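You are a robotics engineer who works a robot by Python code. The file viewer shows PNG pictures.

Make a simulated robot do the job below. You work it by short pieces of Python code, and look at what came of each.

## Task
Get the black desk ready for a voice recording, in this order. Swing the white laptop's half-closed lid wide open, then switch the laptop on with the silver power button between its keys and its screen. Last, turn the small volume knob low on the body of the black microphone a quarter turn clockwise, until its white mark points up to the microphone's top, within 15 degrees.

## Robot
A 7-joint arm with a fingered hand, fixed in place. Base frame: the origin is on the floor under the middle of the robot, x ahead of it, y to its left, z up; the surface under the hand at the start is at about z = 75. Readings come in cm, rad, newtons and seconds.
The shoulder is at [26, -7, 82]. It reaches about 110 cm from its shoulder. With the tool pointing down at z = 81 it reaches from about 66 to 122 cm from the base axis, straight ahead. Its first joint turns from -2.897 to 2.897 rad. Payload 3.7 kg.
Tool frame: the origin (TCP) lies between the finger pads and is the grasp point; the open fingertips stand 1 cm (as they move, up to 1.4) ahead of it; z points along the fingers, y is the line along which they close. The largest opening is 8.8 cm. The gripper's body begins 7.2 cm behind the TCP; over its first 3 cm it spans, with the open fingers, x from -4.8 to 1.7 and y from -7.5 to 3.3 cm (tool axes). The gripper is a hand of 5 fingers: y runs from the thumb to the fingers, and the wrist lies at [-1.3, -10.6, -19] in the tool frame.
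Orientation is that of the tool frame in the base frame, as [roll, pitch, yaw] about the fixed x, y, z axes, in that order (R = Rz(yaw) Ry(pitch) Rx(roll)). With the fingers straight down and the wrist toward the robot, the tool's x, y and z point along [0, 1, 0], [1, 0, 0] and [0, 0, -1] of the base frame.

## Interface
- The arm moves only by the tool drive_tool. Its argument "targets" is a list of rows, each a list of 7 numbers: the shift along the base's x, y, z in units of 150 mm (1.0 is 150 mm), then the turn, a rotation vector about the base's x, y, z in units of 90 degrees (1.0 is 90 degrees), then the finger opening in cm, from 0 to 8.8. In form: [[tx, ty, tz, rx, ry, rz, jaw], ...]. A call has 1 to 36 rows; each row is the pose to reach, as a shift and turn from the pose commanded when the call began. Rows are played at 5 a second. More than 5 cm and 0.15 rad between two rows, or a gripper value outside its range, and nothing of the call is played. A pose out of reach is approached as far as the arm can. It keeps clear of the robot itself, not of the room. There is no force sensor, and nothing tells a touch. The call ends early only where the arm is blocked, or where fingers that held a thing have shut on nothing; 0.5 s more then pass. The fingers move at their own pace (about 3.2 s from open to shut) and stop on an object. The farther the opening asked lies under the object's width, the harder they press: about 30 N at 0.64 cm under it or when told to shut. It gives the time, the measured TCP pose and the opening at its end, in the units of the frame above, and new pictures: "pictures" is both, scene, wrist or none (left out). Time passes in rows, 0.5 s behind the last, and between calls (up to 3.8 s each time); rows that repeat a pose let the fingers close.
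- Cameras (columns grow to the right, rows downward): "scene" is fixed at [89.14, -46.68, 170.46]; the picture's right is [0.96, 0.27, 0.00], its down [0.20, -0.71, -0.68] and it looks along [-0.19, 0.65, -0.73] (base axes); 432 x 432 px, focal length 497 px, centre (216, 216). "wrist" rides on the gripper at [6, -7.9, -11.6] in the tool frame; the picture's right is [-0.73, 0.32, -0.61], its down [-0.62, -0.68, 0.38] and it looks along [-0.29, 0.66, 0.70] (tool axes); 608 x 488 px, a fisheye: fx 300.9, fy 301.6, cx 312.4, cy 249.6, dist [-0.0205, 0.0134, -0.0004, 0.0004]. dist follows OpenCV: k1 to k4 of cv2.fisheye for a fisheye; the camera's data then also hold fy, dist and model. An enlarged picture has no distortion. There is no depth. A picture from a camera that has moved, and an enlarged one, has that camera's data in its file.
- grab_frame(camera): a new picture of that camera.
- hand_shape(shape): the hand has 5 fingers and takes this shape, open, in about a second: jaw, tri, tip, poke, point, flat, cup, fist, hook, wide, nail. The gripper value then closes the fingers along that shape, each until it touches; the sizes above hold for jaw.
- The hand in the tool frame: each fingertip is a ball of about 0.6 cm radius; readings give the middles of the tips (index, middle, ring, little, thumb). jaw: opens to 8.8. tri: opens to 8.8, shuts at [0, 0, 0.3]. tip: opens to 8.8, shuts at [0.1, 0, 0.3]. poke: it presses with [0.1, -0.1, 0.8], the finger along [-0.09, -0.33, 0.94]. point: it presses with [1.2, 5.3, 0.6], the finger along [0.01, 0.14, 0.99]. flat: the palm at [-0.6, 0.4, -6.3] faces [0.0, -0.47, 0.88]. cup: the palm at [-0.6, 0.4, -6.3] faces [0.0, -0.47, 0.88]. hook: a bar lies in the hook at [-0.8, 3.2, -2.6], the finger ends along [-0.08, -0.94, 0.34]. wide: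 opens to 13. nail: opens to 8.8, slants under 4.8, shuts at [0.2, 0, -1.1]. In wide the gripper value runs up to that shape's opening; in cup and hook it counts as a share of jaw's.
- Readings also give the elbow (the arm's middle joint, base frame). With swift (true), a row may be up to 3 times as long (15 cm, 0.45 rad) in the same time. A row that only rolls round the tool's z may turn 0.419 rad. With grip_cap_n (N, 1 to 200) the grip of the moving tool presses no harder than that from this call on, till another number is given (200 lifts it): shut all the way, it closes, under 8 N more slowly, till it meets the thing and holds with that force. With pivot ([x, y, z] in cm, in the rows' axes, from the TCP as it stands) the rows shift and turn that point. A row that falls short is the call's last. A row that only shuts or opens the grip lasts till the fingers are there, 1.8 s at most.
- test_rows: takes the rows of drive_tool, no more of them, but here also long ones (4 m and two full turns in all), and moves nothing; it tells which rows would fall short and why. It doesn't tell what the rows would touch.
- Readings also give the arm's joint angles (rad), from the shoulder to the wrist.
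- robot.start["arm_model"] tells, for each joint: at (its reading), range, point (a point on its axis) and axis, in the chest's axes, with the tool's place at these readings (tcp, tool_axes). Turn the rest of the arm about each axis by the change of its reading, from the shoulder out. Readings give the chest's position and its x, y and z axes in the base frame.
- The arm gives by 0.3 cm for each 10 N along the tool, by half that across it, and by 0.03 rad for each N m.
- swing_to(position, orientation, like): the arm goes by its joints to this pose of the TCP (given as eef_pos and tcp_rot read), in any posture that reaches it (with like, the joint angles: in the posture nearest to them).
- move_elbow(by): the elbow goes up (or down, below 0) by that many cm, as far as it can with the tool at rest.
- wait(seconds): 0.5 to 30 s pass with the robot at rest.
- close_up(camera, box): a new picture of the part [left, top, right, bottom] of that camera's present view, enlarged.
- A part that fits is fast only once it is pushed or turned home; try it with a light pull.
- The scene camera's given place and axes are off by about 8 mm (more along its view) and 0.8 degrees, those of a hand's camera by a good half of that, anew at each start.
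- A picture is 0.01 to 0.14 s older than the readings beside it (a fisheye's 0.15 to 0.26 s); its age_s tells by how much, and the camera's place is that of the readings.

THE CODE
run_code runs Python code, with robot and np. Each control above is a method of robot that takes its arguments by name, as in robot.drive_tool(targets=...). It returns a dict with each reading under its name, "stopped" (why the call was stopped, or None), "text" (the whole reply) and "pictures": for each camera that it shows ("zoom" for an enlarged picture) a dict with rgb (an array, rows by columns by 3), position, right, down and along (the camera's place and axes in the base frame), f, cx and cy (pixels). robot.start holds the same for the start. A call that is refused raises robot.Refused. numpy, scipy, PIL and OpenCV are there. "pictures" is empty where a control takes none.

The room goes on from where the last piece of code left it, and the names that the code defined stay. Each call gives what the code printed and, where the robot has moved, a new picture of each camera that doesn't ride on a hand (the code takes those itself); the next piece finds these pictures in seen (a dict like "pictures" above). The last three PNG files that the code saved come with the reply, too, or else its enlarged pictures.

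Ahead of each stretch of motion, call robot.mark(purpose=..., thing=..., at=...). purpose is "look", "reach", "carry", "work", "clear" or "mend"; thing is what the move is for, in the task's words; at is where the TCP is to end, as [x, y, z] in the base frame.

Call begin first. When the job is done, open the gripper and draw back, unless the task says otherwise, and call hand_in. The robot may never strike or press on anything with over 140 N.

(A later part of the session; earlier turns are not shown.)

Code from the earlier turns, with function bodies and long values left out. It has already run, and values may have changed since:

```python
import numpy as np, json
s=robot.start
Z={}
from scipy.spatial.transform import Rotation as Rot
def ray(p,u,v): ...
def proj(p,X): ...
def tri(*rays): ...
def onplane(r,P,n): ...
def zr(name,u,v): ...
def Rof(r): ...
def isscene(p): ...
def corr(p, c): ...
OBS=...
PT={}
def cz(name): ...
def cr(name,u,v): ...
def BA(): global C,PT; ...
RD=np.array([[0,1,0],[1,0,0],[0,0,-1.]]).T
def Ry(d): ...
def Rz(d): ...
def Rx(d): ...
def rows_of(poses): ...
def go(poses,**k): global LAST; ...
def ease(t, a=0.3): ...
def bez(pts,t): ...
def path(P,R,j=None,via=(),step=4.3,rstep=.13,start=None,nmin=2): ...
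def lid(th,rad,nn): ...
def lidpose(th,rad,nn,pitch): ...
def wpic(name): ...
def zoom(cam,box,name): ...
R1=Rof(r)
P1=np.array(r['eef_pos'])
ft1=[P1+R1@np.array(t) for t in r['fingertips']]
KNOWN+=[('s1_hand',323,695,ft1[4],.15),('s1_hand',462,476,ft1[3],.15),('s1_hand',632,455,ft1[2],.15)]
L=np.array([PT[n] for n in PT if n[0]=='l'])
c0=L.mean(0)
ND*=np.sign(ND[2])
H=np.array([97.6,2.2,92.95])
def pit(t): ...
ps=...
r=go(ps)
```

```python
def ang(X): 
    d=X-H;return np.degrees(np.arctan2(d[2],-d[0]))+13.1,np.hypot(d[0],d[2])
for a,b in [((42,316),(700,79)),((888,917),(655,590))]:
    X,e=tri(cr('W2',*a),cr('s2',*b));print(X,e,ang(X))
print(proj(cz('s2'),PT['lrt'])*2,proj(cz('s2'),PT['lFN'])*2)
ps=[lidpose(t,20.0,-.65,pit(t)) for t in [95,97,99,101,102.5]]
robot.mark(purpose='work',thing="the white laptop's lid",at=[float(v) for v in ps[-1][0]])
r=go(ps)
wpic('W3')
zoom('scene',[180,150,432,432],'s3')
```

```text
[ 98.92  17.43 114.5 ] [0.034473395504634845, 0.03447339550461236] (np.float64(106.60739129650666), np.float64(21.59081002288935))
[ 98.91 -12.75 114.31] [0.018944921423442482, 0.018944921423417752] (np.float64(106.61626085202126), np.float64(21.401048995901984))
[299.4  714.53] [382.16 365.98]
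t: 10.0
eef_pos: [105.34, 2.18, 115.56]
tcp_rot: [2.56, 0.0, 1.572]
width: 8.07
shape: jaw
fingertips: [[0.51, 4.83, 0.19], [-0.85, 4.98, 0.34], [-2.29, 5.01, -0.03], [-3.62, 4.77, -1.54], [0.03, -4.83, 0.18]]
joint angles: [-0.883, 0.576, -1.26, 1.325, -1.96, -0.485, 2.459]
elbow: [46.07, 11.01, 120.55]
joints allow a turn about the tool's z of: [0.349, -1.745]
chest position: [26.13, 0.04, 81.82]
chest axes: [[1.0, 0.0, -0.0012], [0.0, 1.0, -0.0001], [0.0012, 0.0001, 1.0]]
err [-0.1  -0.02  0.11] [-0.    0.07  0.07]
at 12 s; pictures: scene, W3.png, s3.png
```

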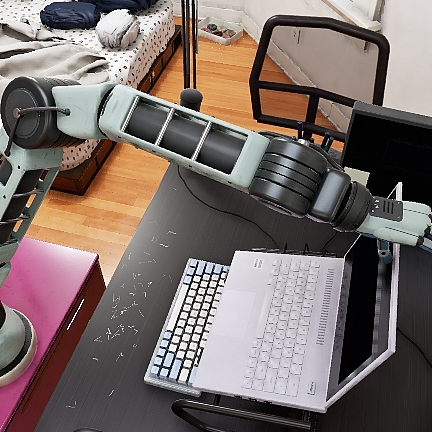

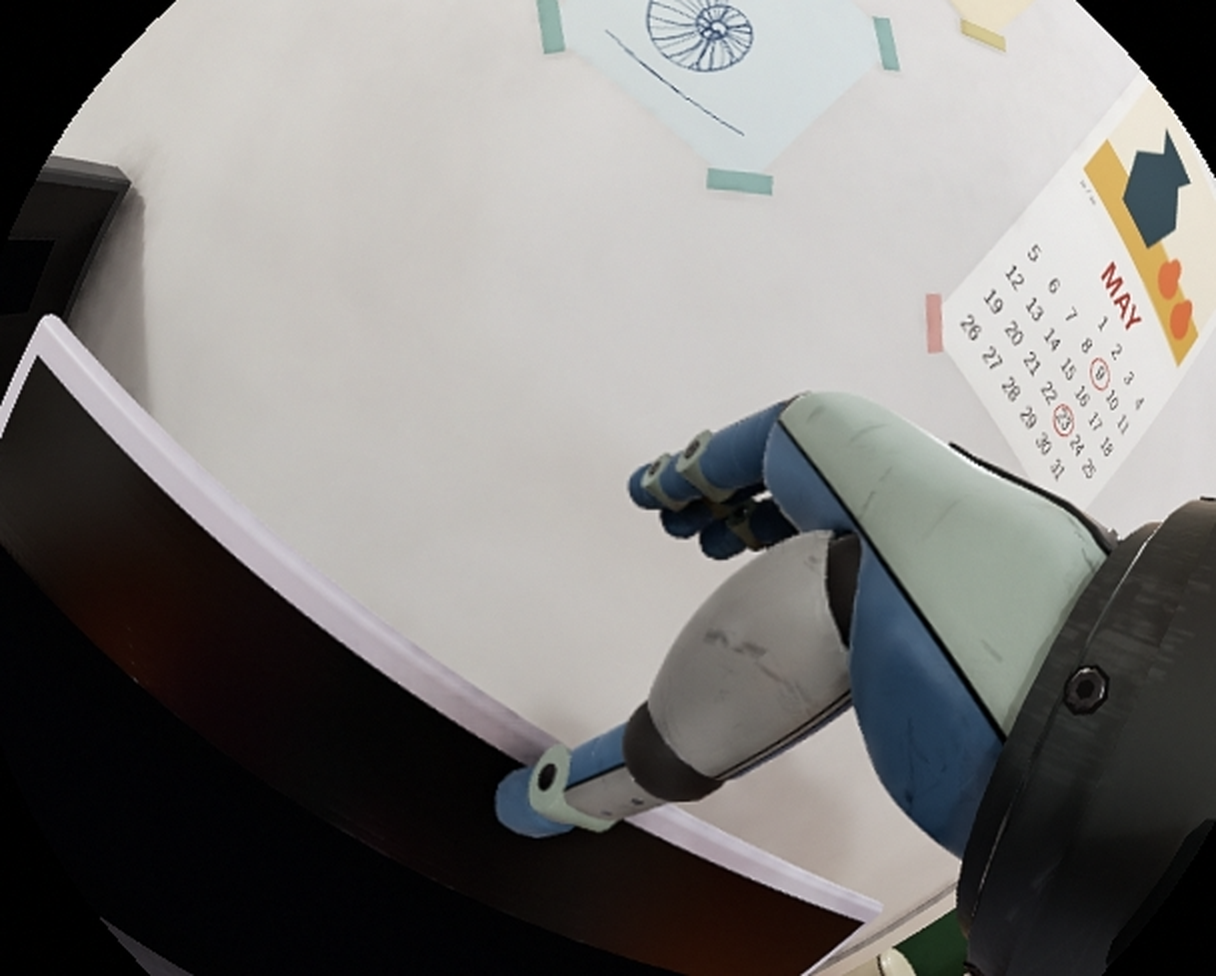

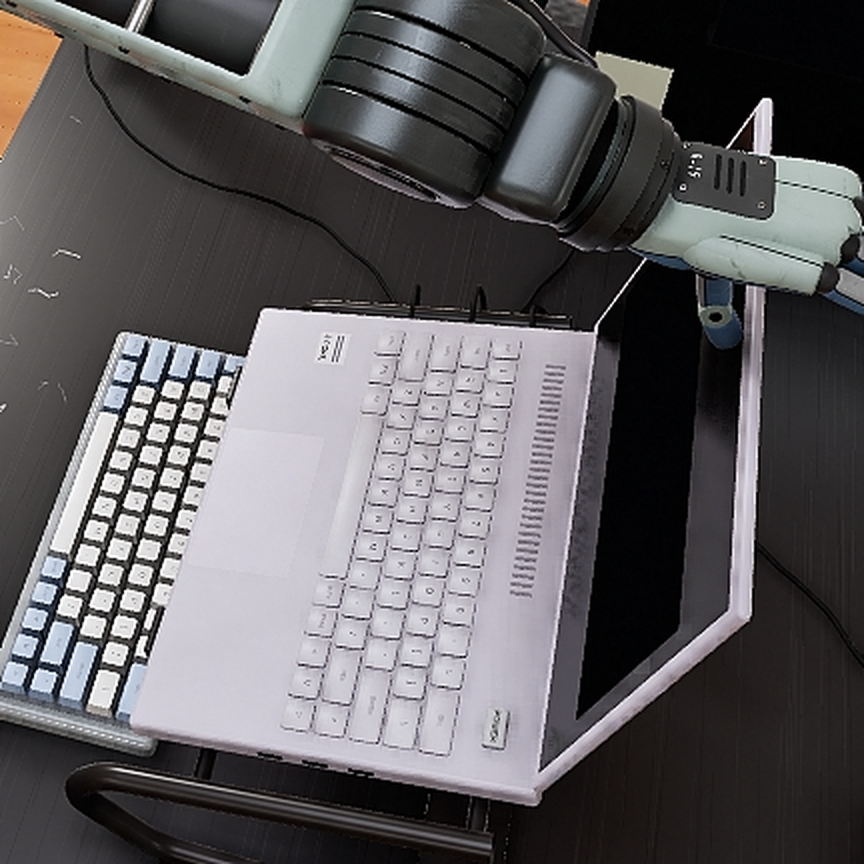

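```python
for a,b in [((48,319),(766,99)),((880,911),(740,618))]:
    X,e=tri(cr('W3',*a),cr('s3',*b));print(X,e,ang(X))
ps=[lidpose(t,20.0,-.65,pit(t)) for t in [104,106,108,110,111]]
robot.mark(purpose='work',thing="the white laptop's lid",at=[float(v) for v in ps[-1][0]])
r=go(ps)
wpic('W4')
zoom('scene',[180,150,432,432],'s4')
zoom('scene',[272,352,344,424],'s4_btn')
```

```text
[102.46  17.66 113.71] [0.017492952812095557, 0.017492952812093288] (np.float64(116.28202322792849), np.float64(21.322982127219678))
[102.34 -12.65 113.6 ] [0.03558750034663149, 0.03558750034661657] (np.float64(116.02114189483493), np.float64(21.188647714210312))
t: 13.5
eef_pos: [108.24, 2.16, 114.57]
tcp_rot: [2.623, 0.004, 1.57]
width: 7.79
shape: jaw
fingertips: [[0.51, 4.83, 0.19], [-0.85, 4.98, 0.34], [-2.29, 5.01, -0.03], [-3.62, 4.77, -1.54], [0.12, -4.69, 0.11]]
joint angles: [-0.78, 0.67, -1.258, 1.189, -1.981, -0.606, 2.567]
elbow: [50.1, 11.33, 117.76]
joints allow a turn about the tool's z of: [0.175, -1.396]
chest position: [26.13, 0.04, 81.82]
chest axes: [[1.0, 0.0, -0.0012], [0.0, 1.0, -0.0002], [0.0012, 0.0002, 1.0]]
err [-0.23 -0.04  0.14] [-0.23  0.11 -0.05]
at 16 s; pictures: scene, W4.png, s4.png, s4_btn.png
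```

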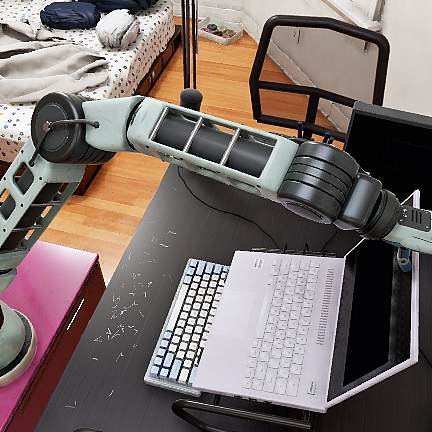

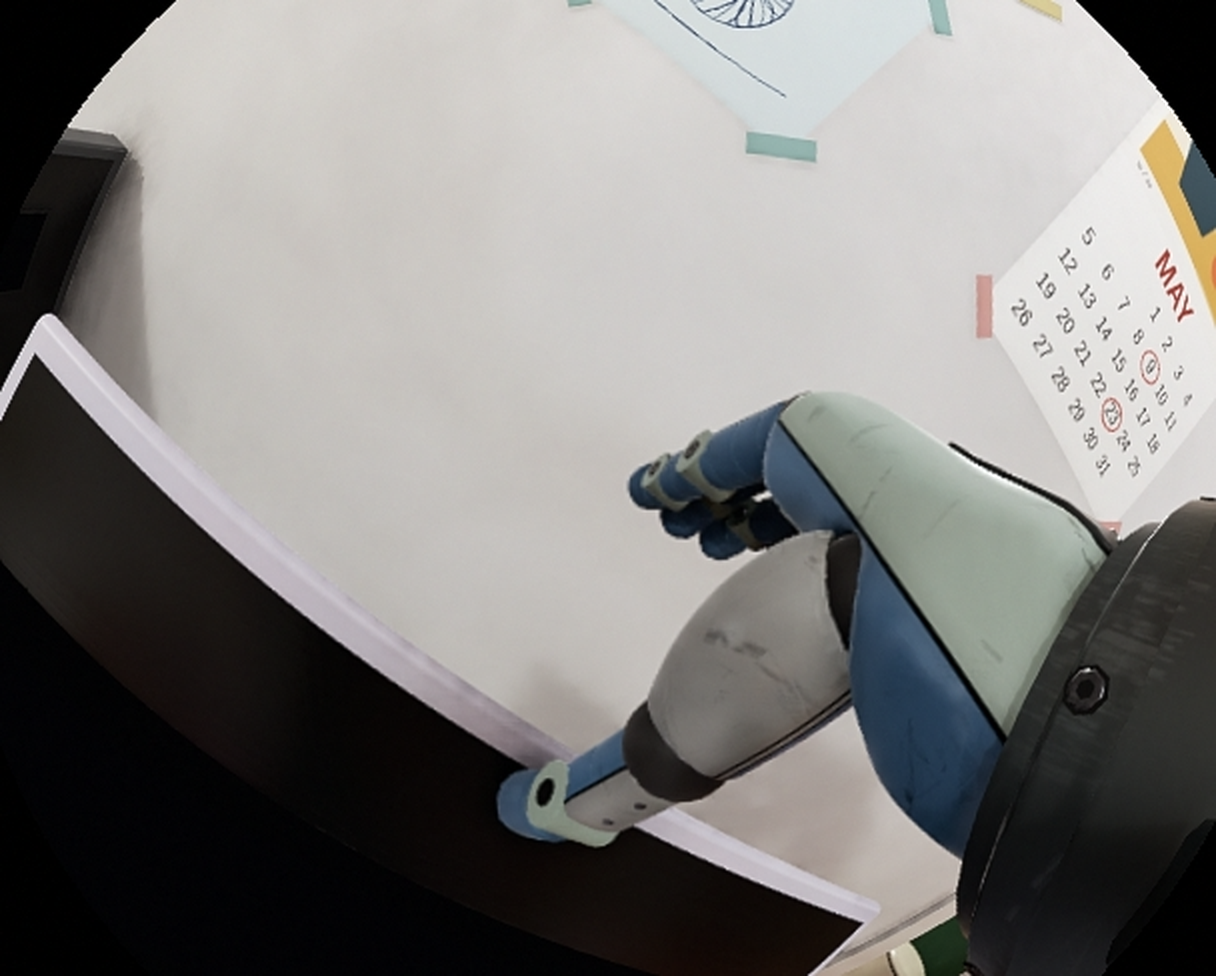

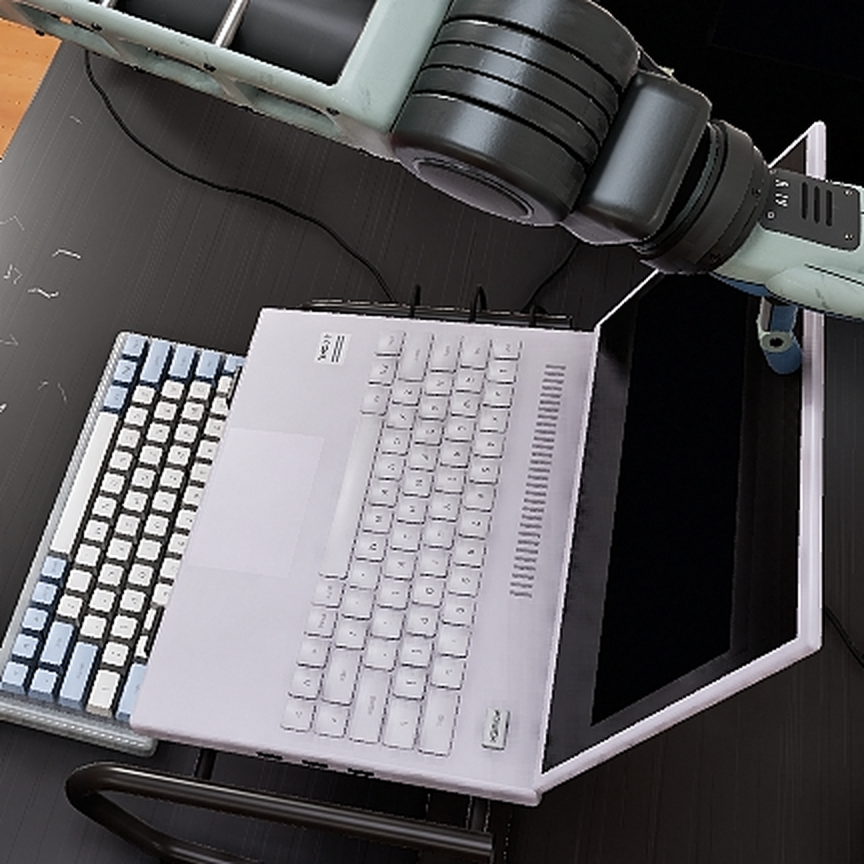

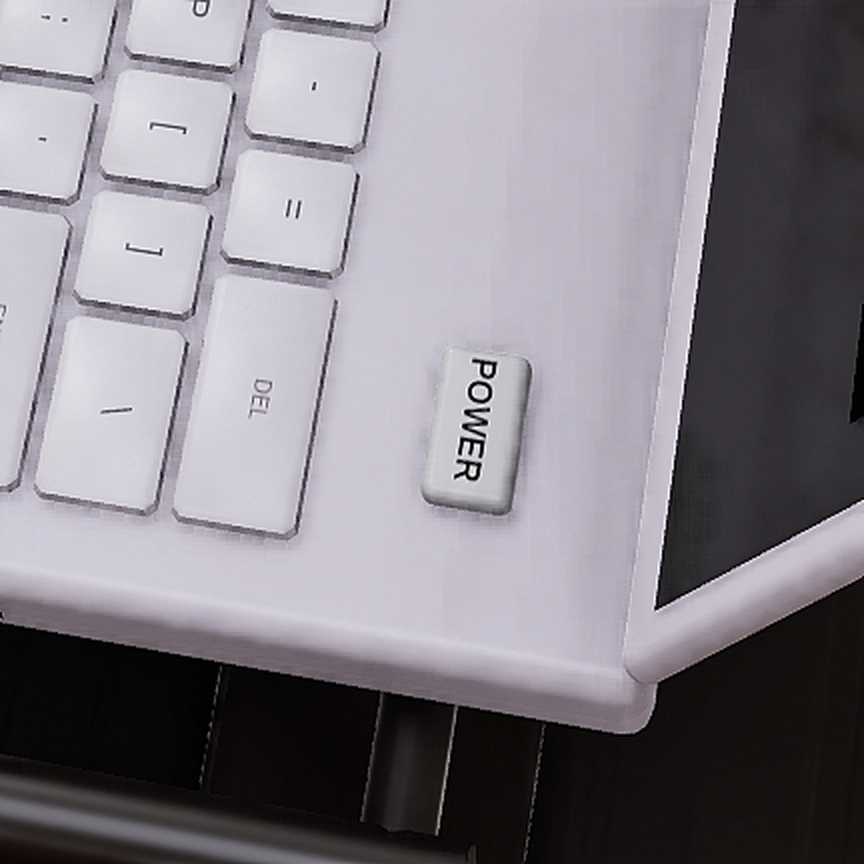

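```python
OBS.update({'ldel':[('w1_btn',695,738),('s4_btn',260,398)],'leq':[('w1_btn',483,644),('s4_btn',293,209)],'lmin':[('w1_btn',334,577),('s4_btn',314,86)],'lbs':[('w1_btn',733,935),('s4_btn',116,410)],
'btn':[('w1_btn',692,492),('s4_btn',475,421)]})
BA();print(PT['btn'],PT['ldel'])
L=np.array([PT[n] for n in PT if n[0]=='l'])
c0=L.mean(0);ND=np.linalg.svd(L-c0)[2][2];ND*=np.sign(ND[2]);print(ND,np.degrees(np.arctan2(ND[0],ND[2])),(L-c0)@ND,(PT['btn']-c0)@ND)
tips=[]
for (w,sn,prs) in [('W2','s2',[((42,316),(700,79)),((888,917),(655,590))]),('W3','s3',[((48,319),(766,99)),((880,911),(740,618))]),('W4','s4',[((47,317),(818,122)),((877,911),(812,649))])]:
    for a,b in prs:
        X,e=tri(cr(w,*a),cr(sn,*b));print(w,X,np.round(e,2),ang(X))
    print(' scene only', [ang(onplane(cr(sn,*b),[0,y,0],np.array([0,1.,0]))) for (a,b),y in zip(prs,(17.45,-12.8))])
print(onplane(cr('s4_btn',636,668),[0,-12.8,0],np.array([0,1.,0])))
AM=s['arm_model']
def fk(q,full=False):
    T=np.eye(4);pts=[]
    for i in range(7):
        a=np.array(AM['axis'][i]);a/=np.linalg.norm(a);p=np.array(AM['point'][i])
        pts.append(T[:3,:3]@p+T[:3,3])
        M=np.eye(4);M[:3,:3]=Rot.from_rotvec(a*(q[i]-AM['at'][i])).as_matrix();M[:3,3]=p-M[:3,:3]@p
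        T=T@M
    ch=np.array(s['chest position'])
    P=T[:3,:3]@np.array(AM['tcp'])+T[:3,3]+ch;R=T[:3,:3]@np.array(AM['tool_axes']).T
    return (P,R,np.array(pts)+ch) if full else (P,R)
print(fk(r['joint angles'],True))
```

```text
kP sz_lap 0.14
c2 sz_clip 0.13
known sz_hand 0.17
known sz_hand 0.19
known sz_hand 0.01
known wz1 0.13
known wz1 0.11
known wz1 0.08
known W0 0.21
known s1_hand 0.14
known s1_hand 0.17
known s1_hand 0.13
cost 12.880846266338999 scene [0.46 0.04 2.08] [-0.82  0.39 -0.08] wrist [ 0.12 -0.49  0.06] [0.44 0.16 0.19] desk 75.1466634328619
[95.49 -9.72 92.35] [92.73 -9.84 91.6 ]
[-0.23 -0.    0.97] -13.365721216618915 [-0.03  0.   -0.05  0.03 -0.02  0.05  0.   -0.01  0.    0.02 -0.   -0.
  0.02] 0.11385171994355928
W2 [ 98.9   17.4  114.51] [0.01 0.01] (np.float64(106.54714319697305), np.float64(21.598010319444246))
W2 [ 98.91 -12.72 114.32] [0.03 0.03] (np.float64(106.59608919216403), np.float64(21.41302293885709))
 scene only [(np.float64(106.5839707993189), np.float64(21.539134440340483)), (np.float64(106.56870469290678), np.float64(21.56506555790438))]
W3 [102.43  17.62 113.73] [0.04 0.04] (np.float64(116.19805239513246), np.float64(21.331310101761602))
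W3 [102.33 -12.62 113.62] [0.04 0.04] (np.float64(115.9900908562335), np.float64(21.200857659984887))
 scene only [(np.float64(115.9595478805581), np.float64(21.52260991046549)), (np.float64(115.69294096074852), np.float64(21.520272334623993))]
W4 [105.27  17.47 113.  ] [0.02 0.02] (np.float64(124.04273149555814), np.float64(21.46509087878669))
W4 [105.31 -12.72 112.79] [0.05 0.05] (np.float64(124.32716627537012), np.float64(21.288290964569494))
 scene only [(np.float64(123.98262155123592), np.float64(21.500643021335957)), (np.float64(124.13813109839124), np.float64(21.45286561958071))]
[ 97.84 -12.8   93.24]
(array([108.17,   2.31, 114.54]), array([[-0.  ,  0.87,  0.5 ],
       [ 1.  ,  0.  , -0.  ],
       [-0.  ,  0.5 , -0.87]]), array([[ 26.04,  -6.96,  65.88],
       [ 26.03,  -6.96,  81.88],
       [ 32.19,  -0.85,  92.86],
       [ 50.11,  11.29, 117.67],
       [ 63.01,   9.7 , 122.54],
       [ 89.57,   1.05, 125.79],
       [ 96.  ,   1.05, 123.01]]))
at 16 s; pictures: none, as the robot has not moved
```

```python
ps=[lidpose(t,20.0,-.65,pit(t)) for t in [112,113.5,114.5]]
robot.mark(purpose='work',thing="the white laptop's lid",at=[float(v) for v in ps[-1][0]])
r=go(ps)
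wpic('W5')
zoom('scene',[180,150,432,432],'s5')
```

```text
t: 17.3
eef_pos: [109.46, 2.28, 114.02]
tcp_rot: [2.649, -0.001, 1.569]
width: 7.89
shape: jaw
fingertips: [[0.51, 4.83, 0.19], [-0.85, 4.98, 0.34], [-2.29, 5.01, -0.03], [-3.62, 4.77, -1.54], [0.0, -4.95, 0.01]]
joint angles: [-0.738, 0.705, -1.257, 1.129, -1.988, -0.653, 2.615]
elbow: [51.85, 10.9, 116.66]
joints allow a turn about the tool's z of: [0.175, -1.222]
chest position: [26.12, 0.04, 81.82]
chest axes: [[1.0, 0.0, -0.0011], [0.0, 1.0, -0.0001], [0.0011, 0.0001, 1.0]]
err [-0.22  0.08  0.14] [ 0.06  0.13 -0.1 ]
at 19 s; pictures: scene, W5.png, s5.png
```

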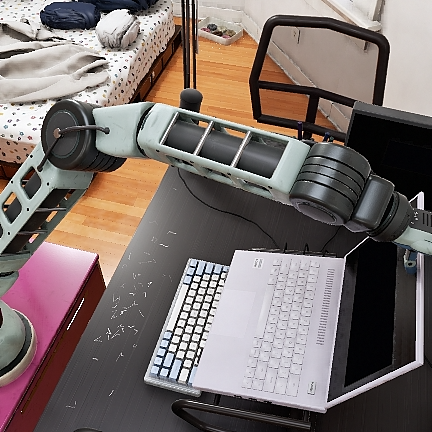

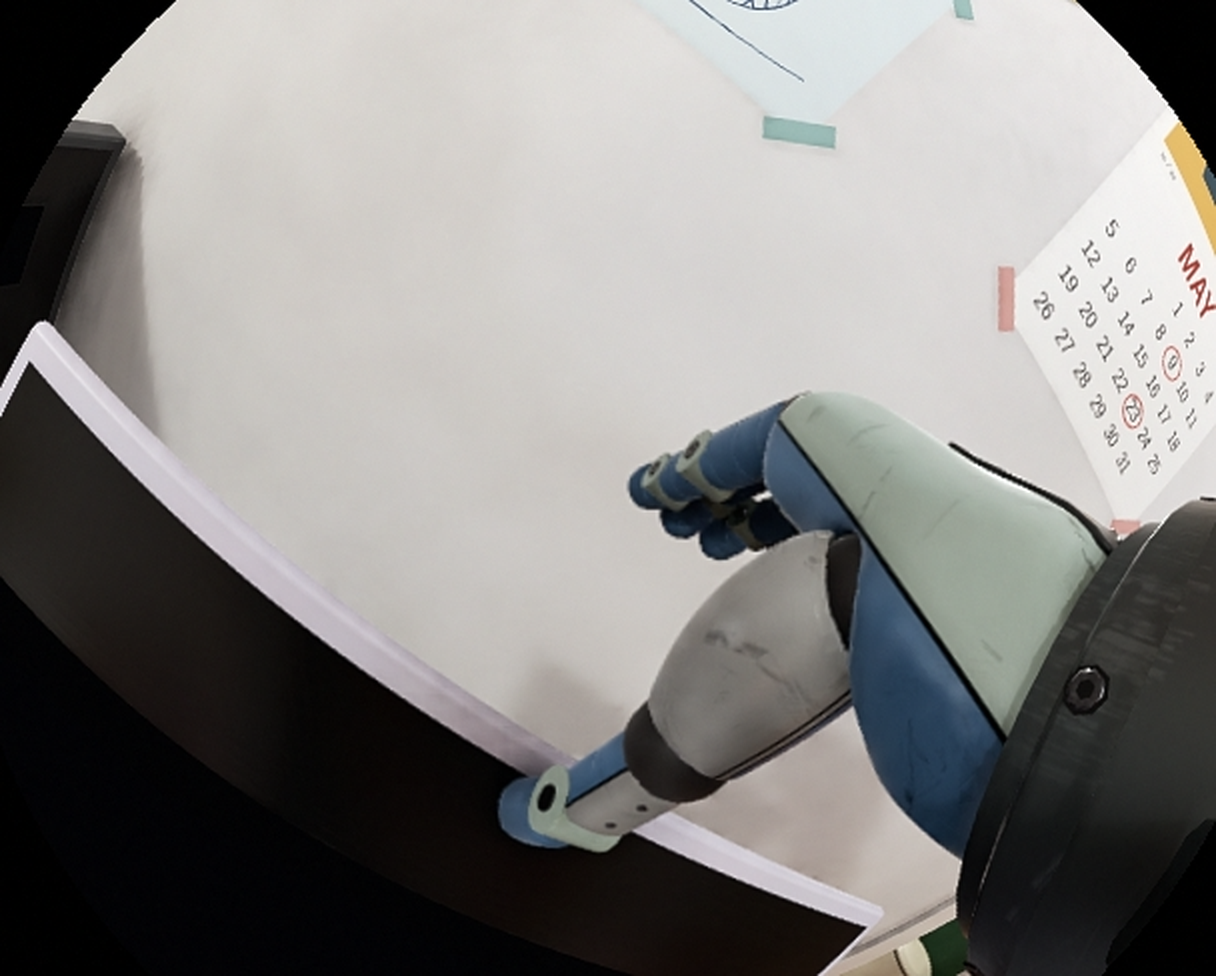

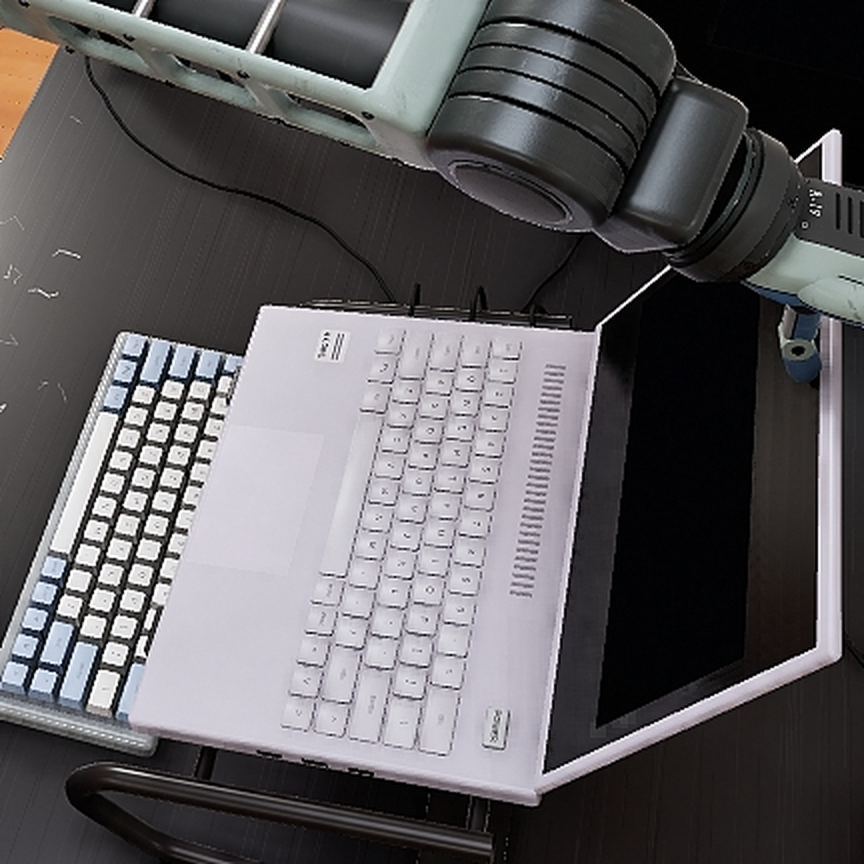

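```python
RB=Ry(-32.7)@RD
PK=np.array([0.1,-0.1,0.8]);B=PT['btn']
hov=B+ND*10-RB@PK
first=[lidpose(113.3,20.0,-.65,pit(114.5))]
ps=first+path(hov,RB,via=[[99,2,117],[91.5,-8,113]],start=first[0],step=4.0)
def lidd(X,th=113):
    t=np.radians(th);u=np.array([-np.cos(t),0,np.sin(t)]);d=X-H;d[1]=0;a=np.clip(d@u,0,21.6);return np.linalg.norm(d-a*u)
for P,R,j in ps: print(P,[round(lidd(P+R@np.array(t)),1) for t in s['fingertips']])
t=robot.test_rows(targets=rows_of(ps));print(t['text'])
ok=min(lidd(P+R@np.array(t_)) for P,R,j in ps for t_ in s['fingertips'][:4])>2 and 'every row' in t['text']
if ok:
    robot.mark(purpose='reach',thing='the silver power button',at=[float(v) for v in hov])
    r=go(ps)
    r=robot.hand_shape(shape='poke');print(r['text'])
    wpic('W6')
    zoom('scene',[180,150,432,432],'s6')
    zoom('scene',[272,352,344,424],'s6_btn')
```

```text
[109.29   2.2  114.04] [np.float64(8.3), np.float64(8.5), np.float64(8.5), np.float64(8.3), np.float64(0.5)]
[108.56   2.17 114.24] [np.float64(7.7), np.float64(7.9), np.float64(7.9), np.float64(7.8), np.float64(1.3)]
[106.43   1.89 114.7 ] [np.float64(6.2), np.float64(6.3), np.float64(6.4), np.float64(6.7), np.float64(3.4)]
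[103.12   0.9  114.99] [np.float64(4.6), np.float64(4.6), np.float64(4.9), np.float64(5.9), np.float64(6.5)]
[ 99.61  -0.95 114.58] [np.float64(4.5), np.float64(4.4), np.float64(4.8), np.float64(6.3), np.float64(9.6)]
[ 96.7   -3.2  113.36] [np.float64(5.8), np.float64(5.6), np.float64(5.9), np.float64(7.4), np.float64(11.7)]
[ 94.51  -5.56 111.32] [np.float64(7.0), np.float64(6.8), np.float64(7.1), np.float64(8.5), np.float64(12.9)]
[ 93.13  -7.71 108.5 ] [np.float64(7.2), np.float64(7.0), np.float64(7.3), np.float64(8.7), np.float64(13.0)]
[ 92.68  -9.1  105.55] [np.float64(6.5), np.float64(6.3), np.float64(6.6), np.float64(8.0), np.float64(12.2)]
[ 92.75  -9.69 103.53] [np.float64(5.7), np.float64(5.5), np.float64(5.8), np.float64(7.2), np.float64(11.4)]
[ 92.83  -9.83 102.81] [np.float64(5.4), np.float64(5.2), np.float64(5.4), np.float64(6.8), np.float64(11.0)]
every row is in reach
fingertips at the last pose, as now bent (base frame): [[97.0, -9.4, 105.4], [97.1, -10.8, 105.4], [97.0, -12.2, 105.7], [95.9, -13.5, 106.9], [88.7, -9.9, 100.2]]
t: 24.0
eef_pos: [92.79, -9.79, 103.0]
tcp_rot: [2.569, -0.001, 1.569]
width: 8.34
shape: jaw
fingertips: [[0.51, 4.83, 0.19], [-0.85, 4.98, 0.34], [-2.29, 5.01, -0.03], [-3.62, 4.77, -1.54], [-0.02, -5.03, 0.11]]
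joint angles: [-0.892, 0.194, -1.101, 1.937, -1.082, -0.279, 1.164]
elbow: [35.78, -0.7, 127.09]
joints allow a turn about the tool's z of: [3.665, -5.934]
chest position: [26.11, 0.01, 81.82]
chest axes: [[1.0, -0.0002, -0.0011], [0.0002, 1.0, 0.0002], [0.0011, -0.0002, 1.0]]
err [-0.04  0.04  0.19] [ 0.06 -0.11 -0.1 ]
t: 25.6
eef_pos: [92.69, -9.85, 102.87]
tcp_rot: [2.569, -0.001, 1.569]
width: 0.0
shape: poke
fingertips: [[0.2, 0.1, 0.31], [-0.72, -0.2, -3.75], [-2.12, -0.6, -4.21], [-3.27, -0.61, -4.58], [1.2, 0.06, -3.19]]
joint angles: [-0.892, 0.192, -1.1, 1.937, -1.086, -0.278, 1.166]
elbow: [35.78, -0.7, 127.09]
chest position: [26.12, 0.01, 81.82]
chest axes: [[1.0, 0.0, -0.0011], [0.0, 1.0, 0.0002], [0.0011, -0.0002, 1.0]]
at 26 s; pictures: scene, W6.png, s6.png, s6_btn.png
```

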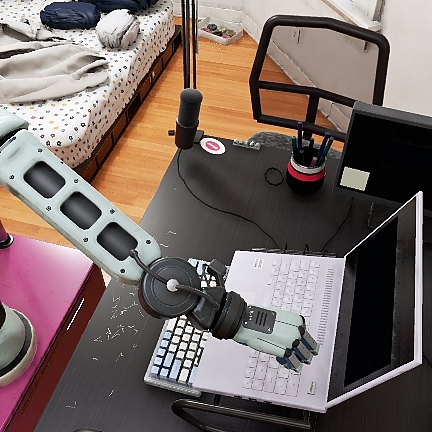

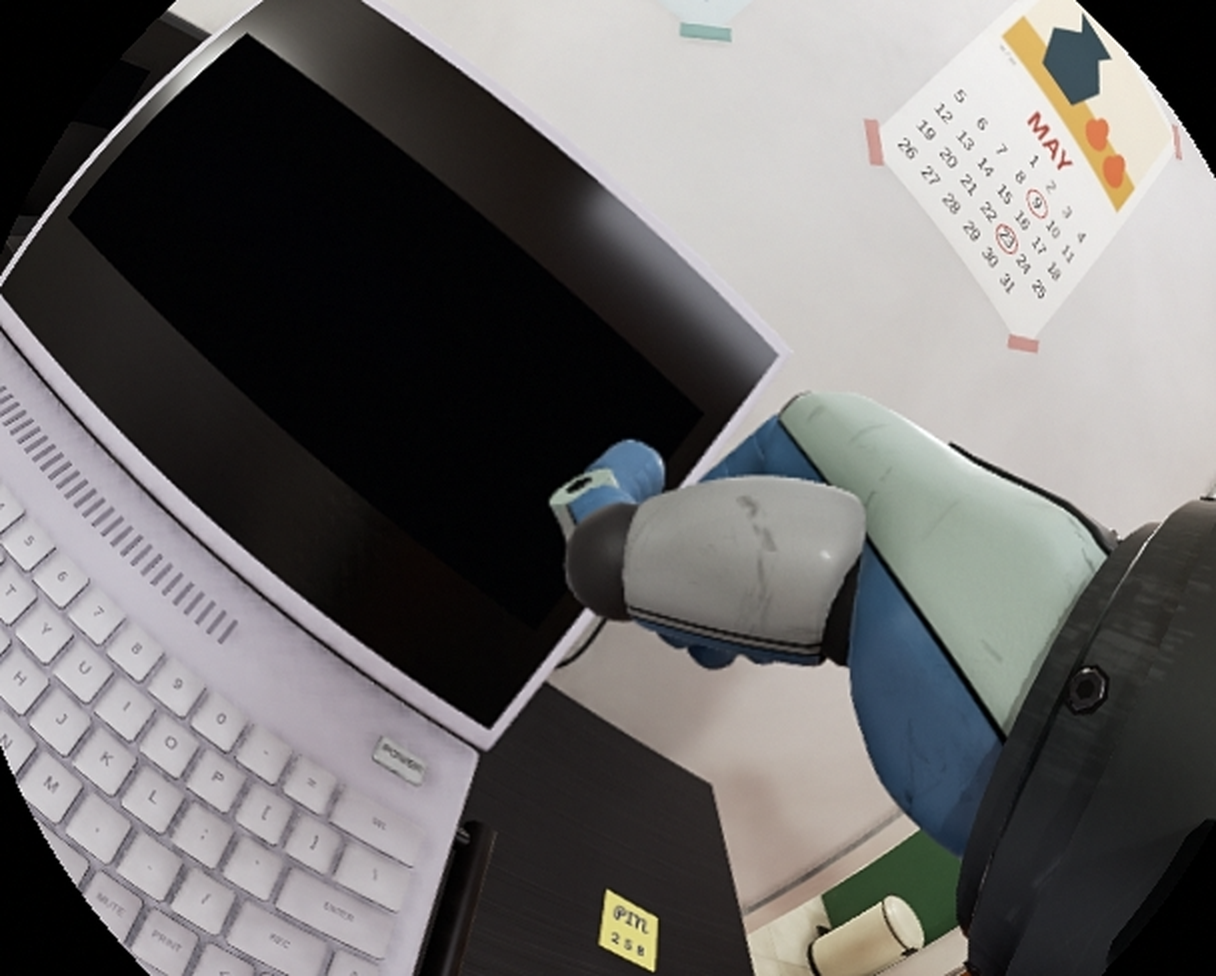

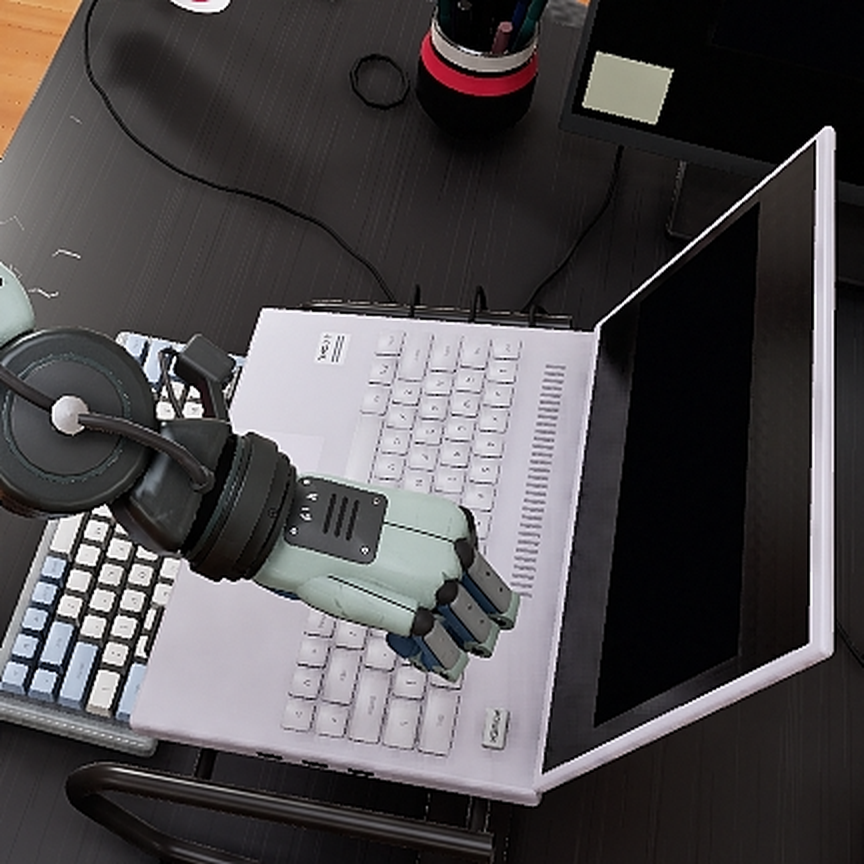

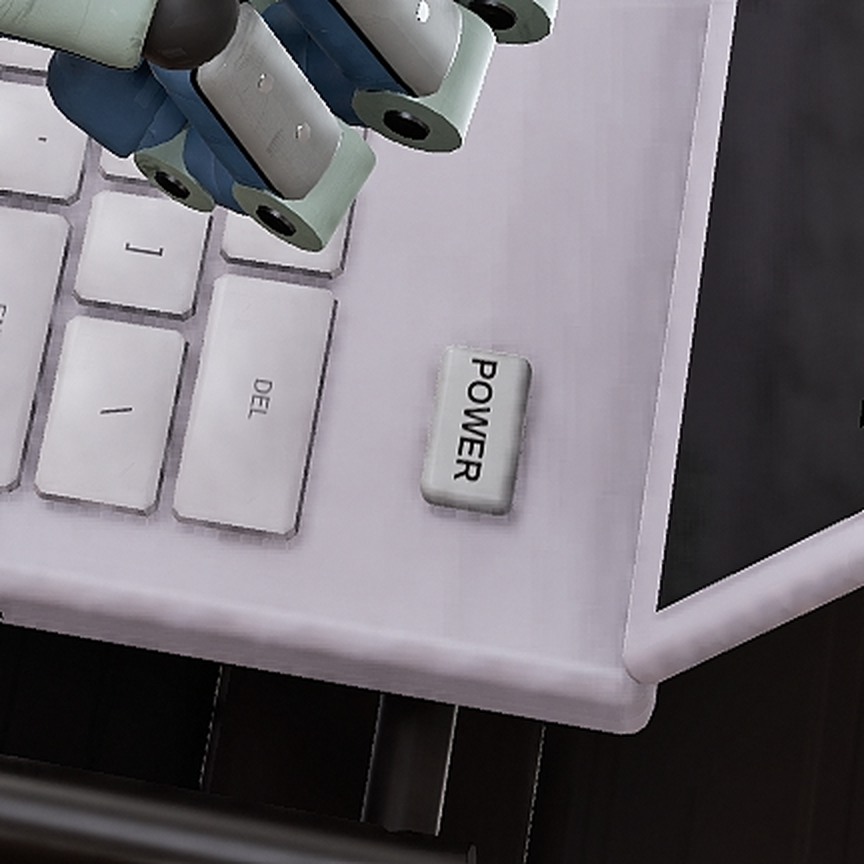

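```python
zoom('wrist',[120,345,250,475],'w6_btn')
for n in['btn','ldel','leq','lmin','lbs']: print(n,proj(cz('w6_btn'),PT[n])*2)
print([ang(onplane(cr('s6',*b),[0,y,0],np.array([0,1.,0]))) for b,y in zip([(829,127),(825,655)],(17.45,-12.8))])
```

```text
btn [905.61 219.53]
ldel [803.3  451.08]
leq [588.83 344.48]
lmin [432.72 266.78]
lbs [755.75 653.67]
[(np.float64(125.69263656058015), np.float64(21.542678316611514)), (np.float64(125.71884508985623), np.float64(21.466242907675433))]
at 26 s; pictures: w6_btn.png
```

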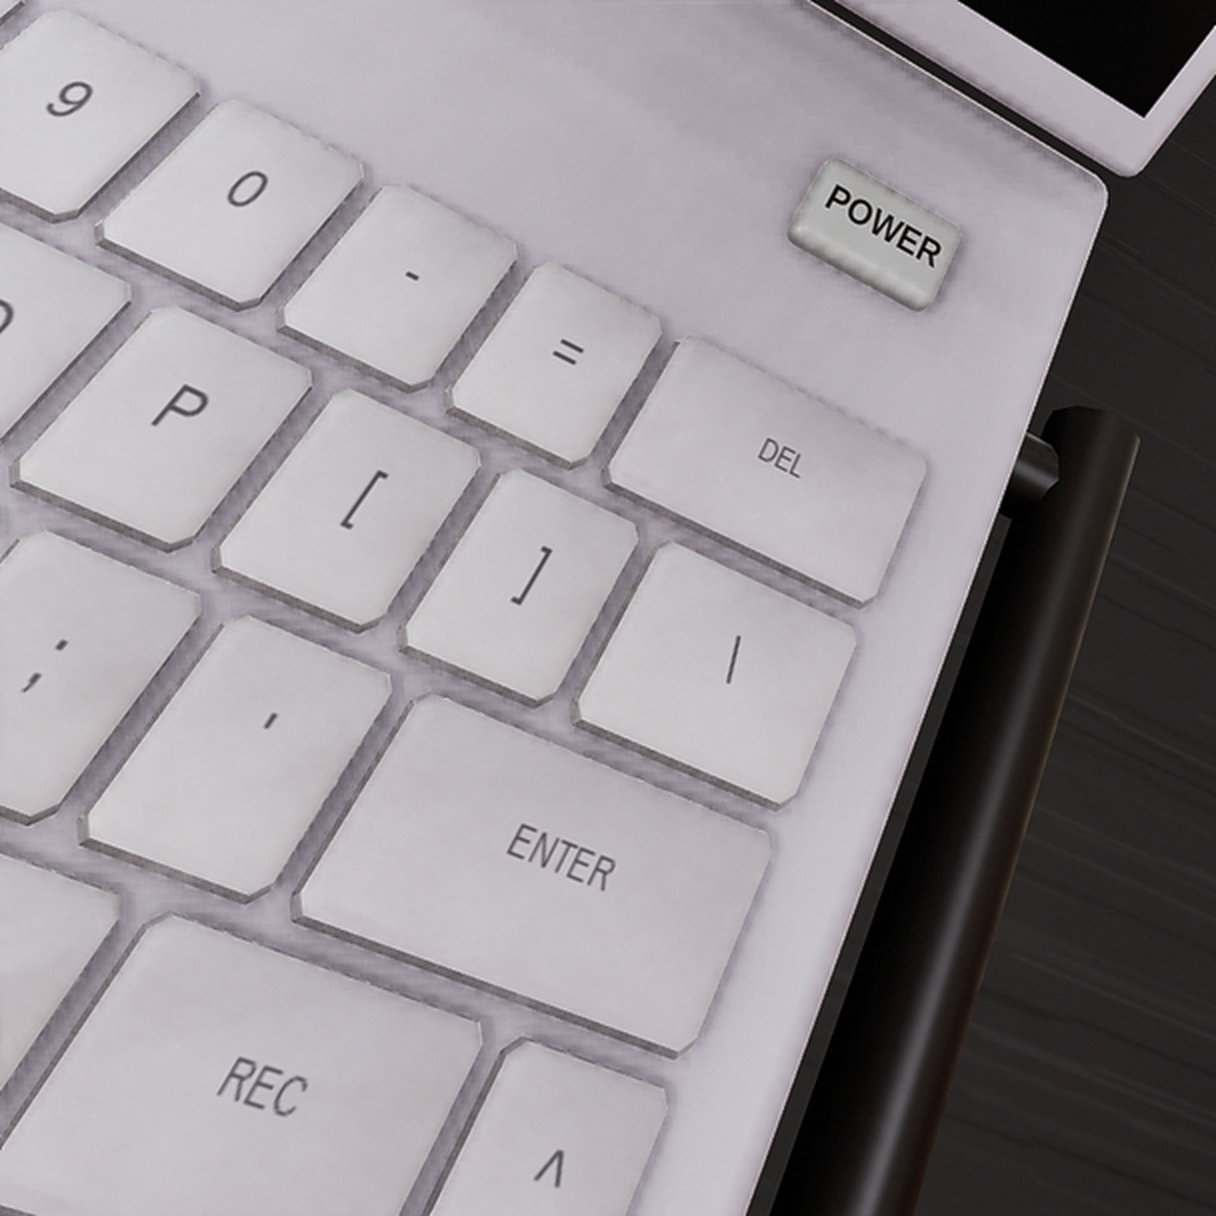

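```python
for n,uv in [('btn',(884,226)),('ldel',(781,458)),('leq',(568,352)),('lmin',(412,275)),('lbs',(733,659))]: OBS[n].append(('w6_btn',*uv))
OBS['tL']=[('W2',42,316),('s2',700,79)];OBS['tR']=[('W2',888,917),('s2',655,590)]
BA();print(PT['btn'],PT['ldel'])
L=np.array([PT[n] for n in PT if n[0]=='l'])
c0=L.mean(0);ND=np.linalg.svd(L-c0)[2][2];ND*=np.sign(ND[2]);print(ND,np.degrees(np.arctan2(ND[0],ND[2])),(L-c0)@ND,(PT['btn']-c0)@ND)
print(tri(cr('w6_btn',884,226),cr('s6_btn',475,421)))
print(np.linalg.norm(PT['lA']-PT['lJ'])/6,np.linalg.norm(PT['kQ']-PT['kP'])/9)
```

```text
kP sz_lap 0.16
c2 sz_clip 0.12
known sz_hand 0.14
known sz_hand 0.2
known sz_hand 0.04
known wz1 0.04
known wz1 0.22
known wz1 0.19
known W0 0.29
known s1_hand 0.06
known s1_hand 0.26
known s1_hand 0.06
cost 16.833996012015906 scene [0.51 0.27 2.45] [-0.6   0.31  0.06] wrist [ 0.19 -0.4   0.05] [0.42 0.09 0.34] desk 75.41604334718838
[95.19 -9.55 92.36] [92.46 -9.69 91.64]
[-0.23  0.    0.97] -13.25083143831384 [-0.03 -0.01 -0.01  0.01  0.01  0.05 -0.   -0.   -0.01  0.    0.    0.01
 -0.  ] 0.08281770149727863
(array([95.23, -9.55, 92.27]), [0.005315297521377884, 0.005315297521406328])
1.8724931754423915 1.8910107395761382
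at 26 s; pictures: none, as the robot has not moved
```

```python
B=np.array([95.3,-9.58,92.33])
def bp(h): return (B+ND*h-RB@PK,RB,8.8)
ps=[bp(h) for h in [9.2,7.2,4.8,2.8,1.4,0.5,-0.1,-0.55,-0.55,-0.55,0.2,1.8,3.2,4]]
robot.mark(purpose='work',thing='the silver power button',at=[float(v) for v in bp(-.55)[0]])
r=go(ps)
wpic('W7')
zoom('scene',[180,150,432,432],'s7')
```

```text
t: 28.8
eef_pos: [93.89, -9.84, 97.02]
tcp_rot: [2.569, 0.001, 1.57]
width: 0.0
shape: poke
fingertips: [[0.23, 0.01, 0.15], [-0.87, -0.31, -3.92], [-2.08, -0.59, -4.59], [-3.09, -0.71, -5.11], [0.52, -0.26, -3.36]]
joint angles: [-0.876, 0.349, -1.154, 1.993, -0.874, -0.447, 1.051]
elbow: [40.29, 4.15, 125.27]
joints allow a turn about the tool's z of: [3.665, -5.934]
chest position: [26.12, 0.02, 81.82]
chest axes: [[1.0, 0.0, -0.0011], [0.0, 1.0, 0.0001], [0.0011, -0.0001, 1.0]]
err [-0.15 -0.16  0.07] [-0.06 -0.11 -0.05]
at 29 s; pictures: scene, W7.png, s7.png
```

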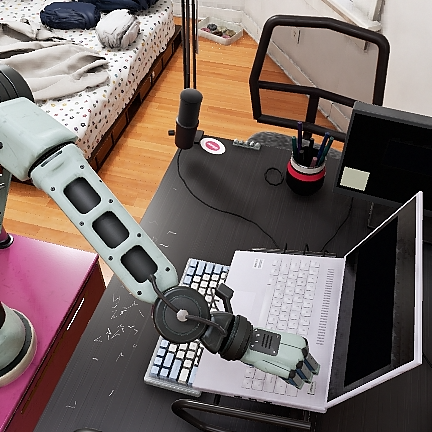

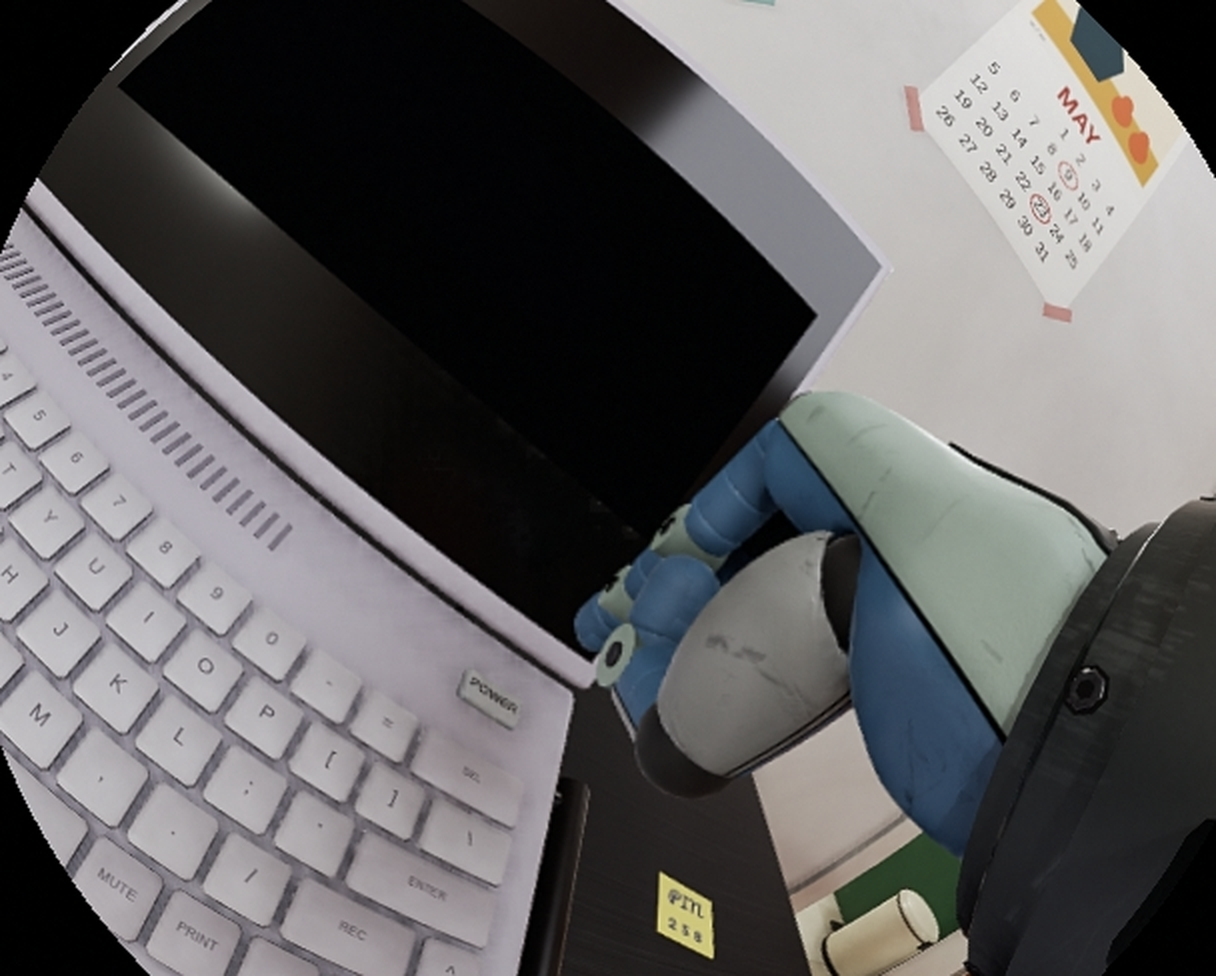

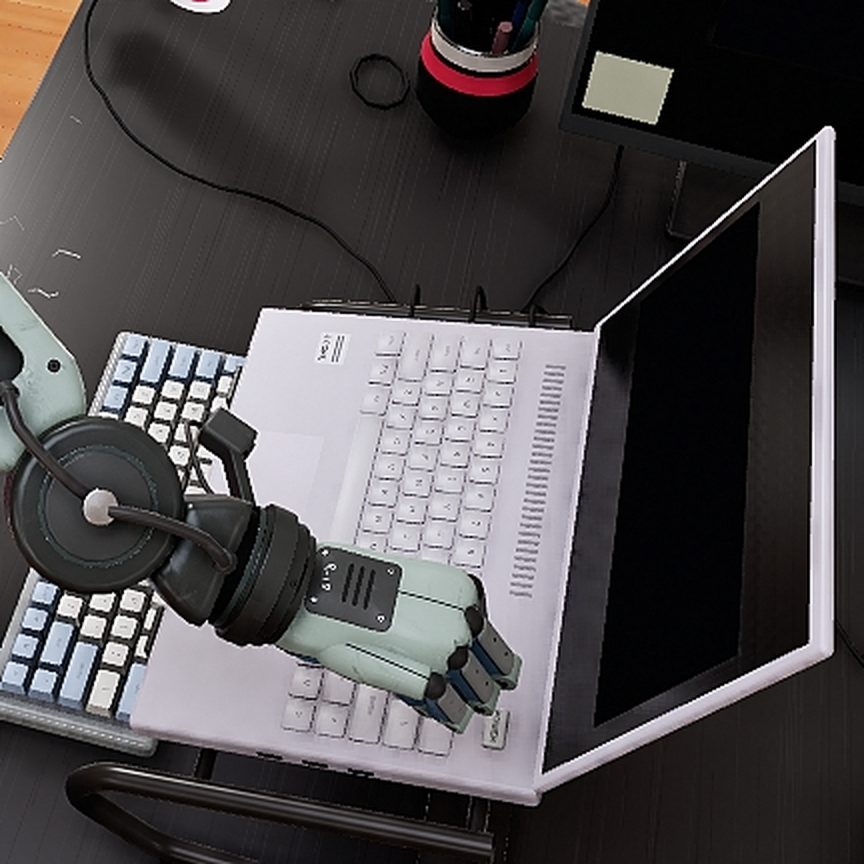

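```python
wpic('W7b')
zoom('wrist',[205,285,325,385],'w7_btn')
zoom('scene',[180,150,432,432],'s7b')
print(proj(cz('w7_btn'),PT['btn'])*2,proj(cz('w7_btn'),PT['ldel'])*2)
Rr=Rof(r);tip=np.array(r['eef_pos'])+Rr@np.array(r['fingertips'][0]);print(tip,proj(cz('w7_btn'),tip)*2,(tip-PT['btn'])@ND, tip-ND*((tip-PT['btn'])@ND))
for n in['W6','W7','W7b']: print(Z[n]['rgb'][100:160,180:260].mean((0,1)))
```

```text
[477.77 719.49] [ 337.52 1158.6 ]
[93.98 -9.61 96.9 ] [968.98 368.45] 4.691519769652827 [95.06 -9.61 92.33]
[3.95 3.67 4.72]
[2.03 2.05 3.33]
[2.49 2.53 4.1 ]
at 29 s; pictures: W7b.png, w7_btn.png, s7b.png
```

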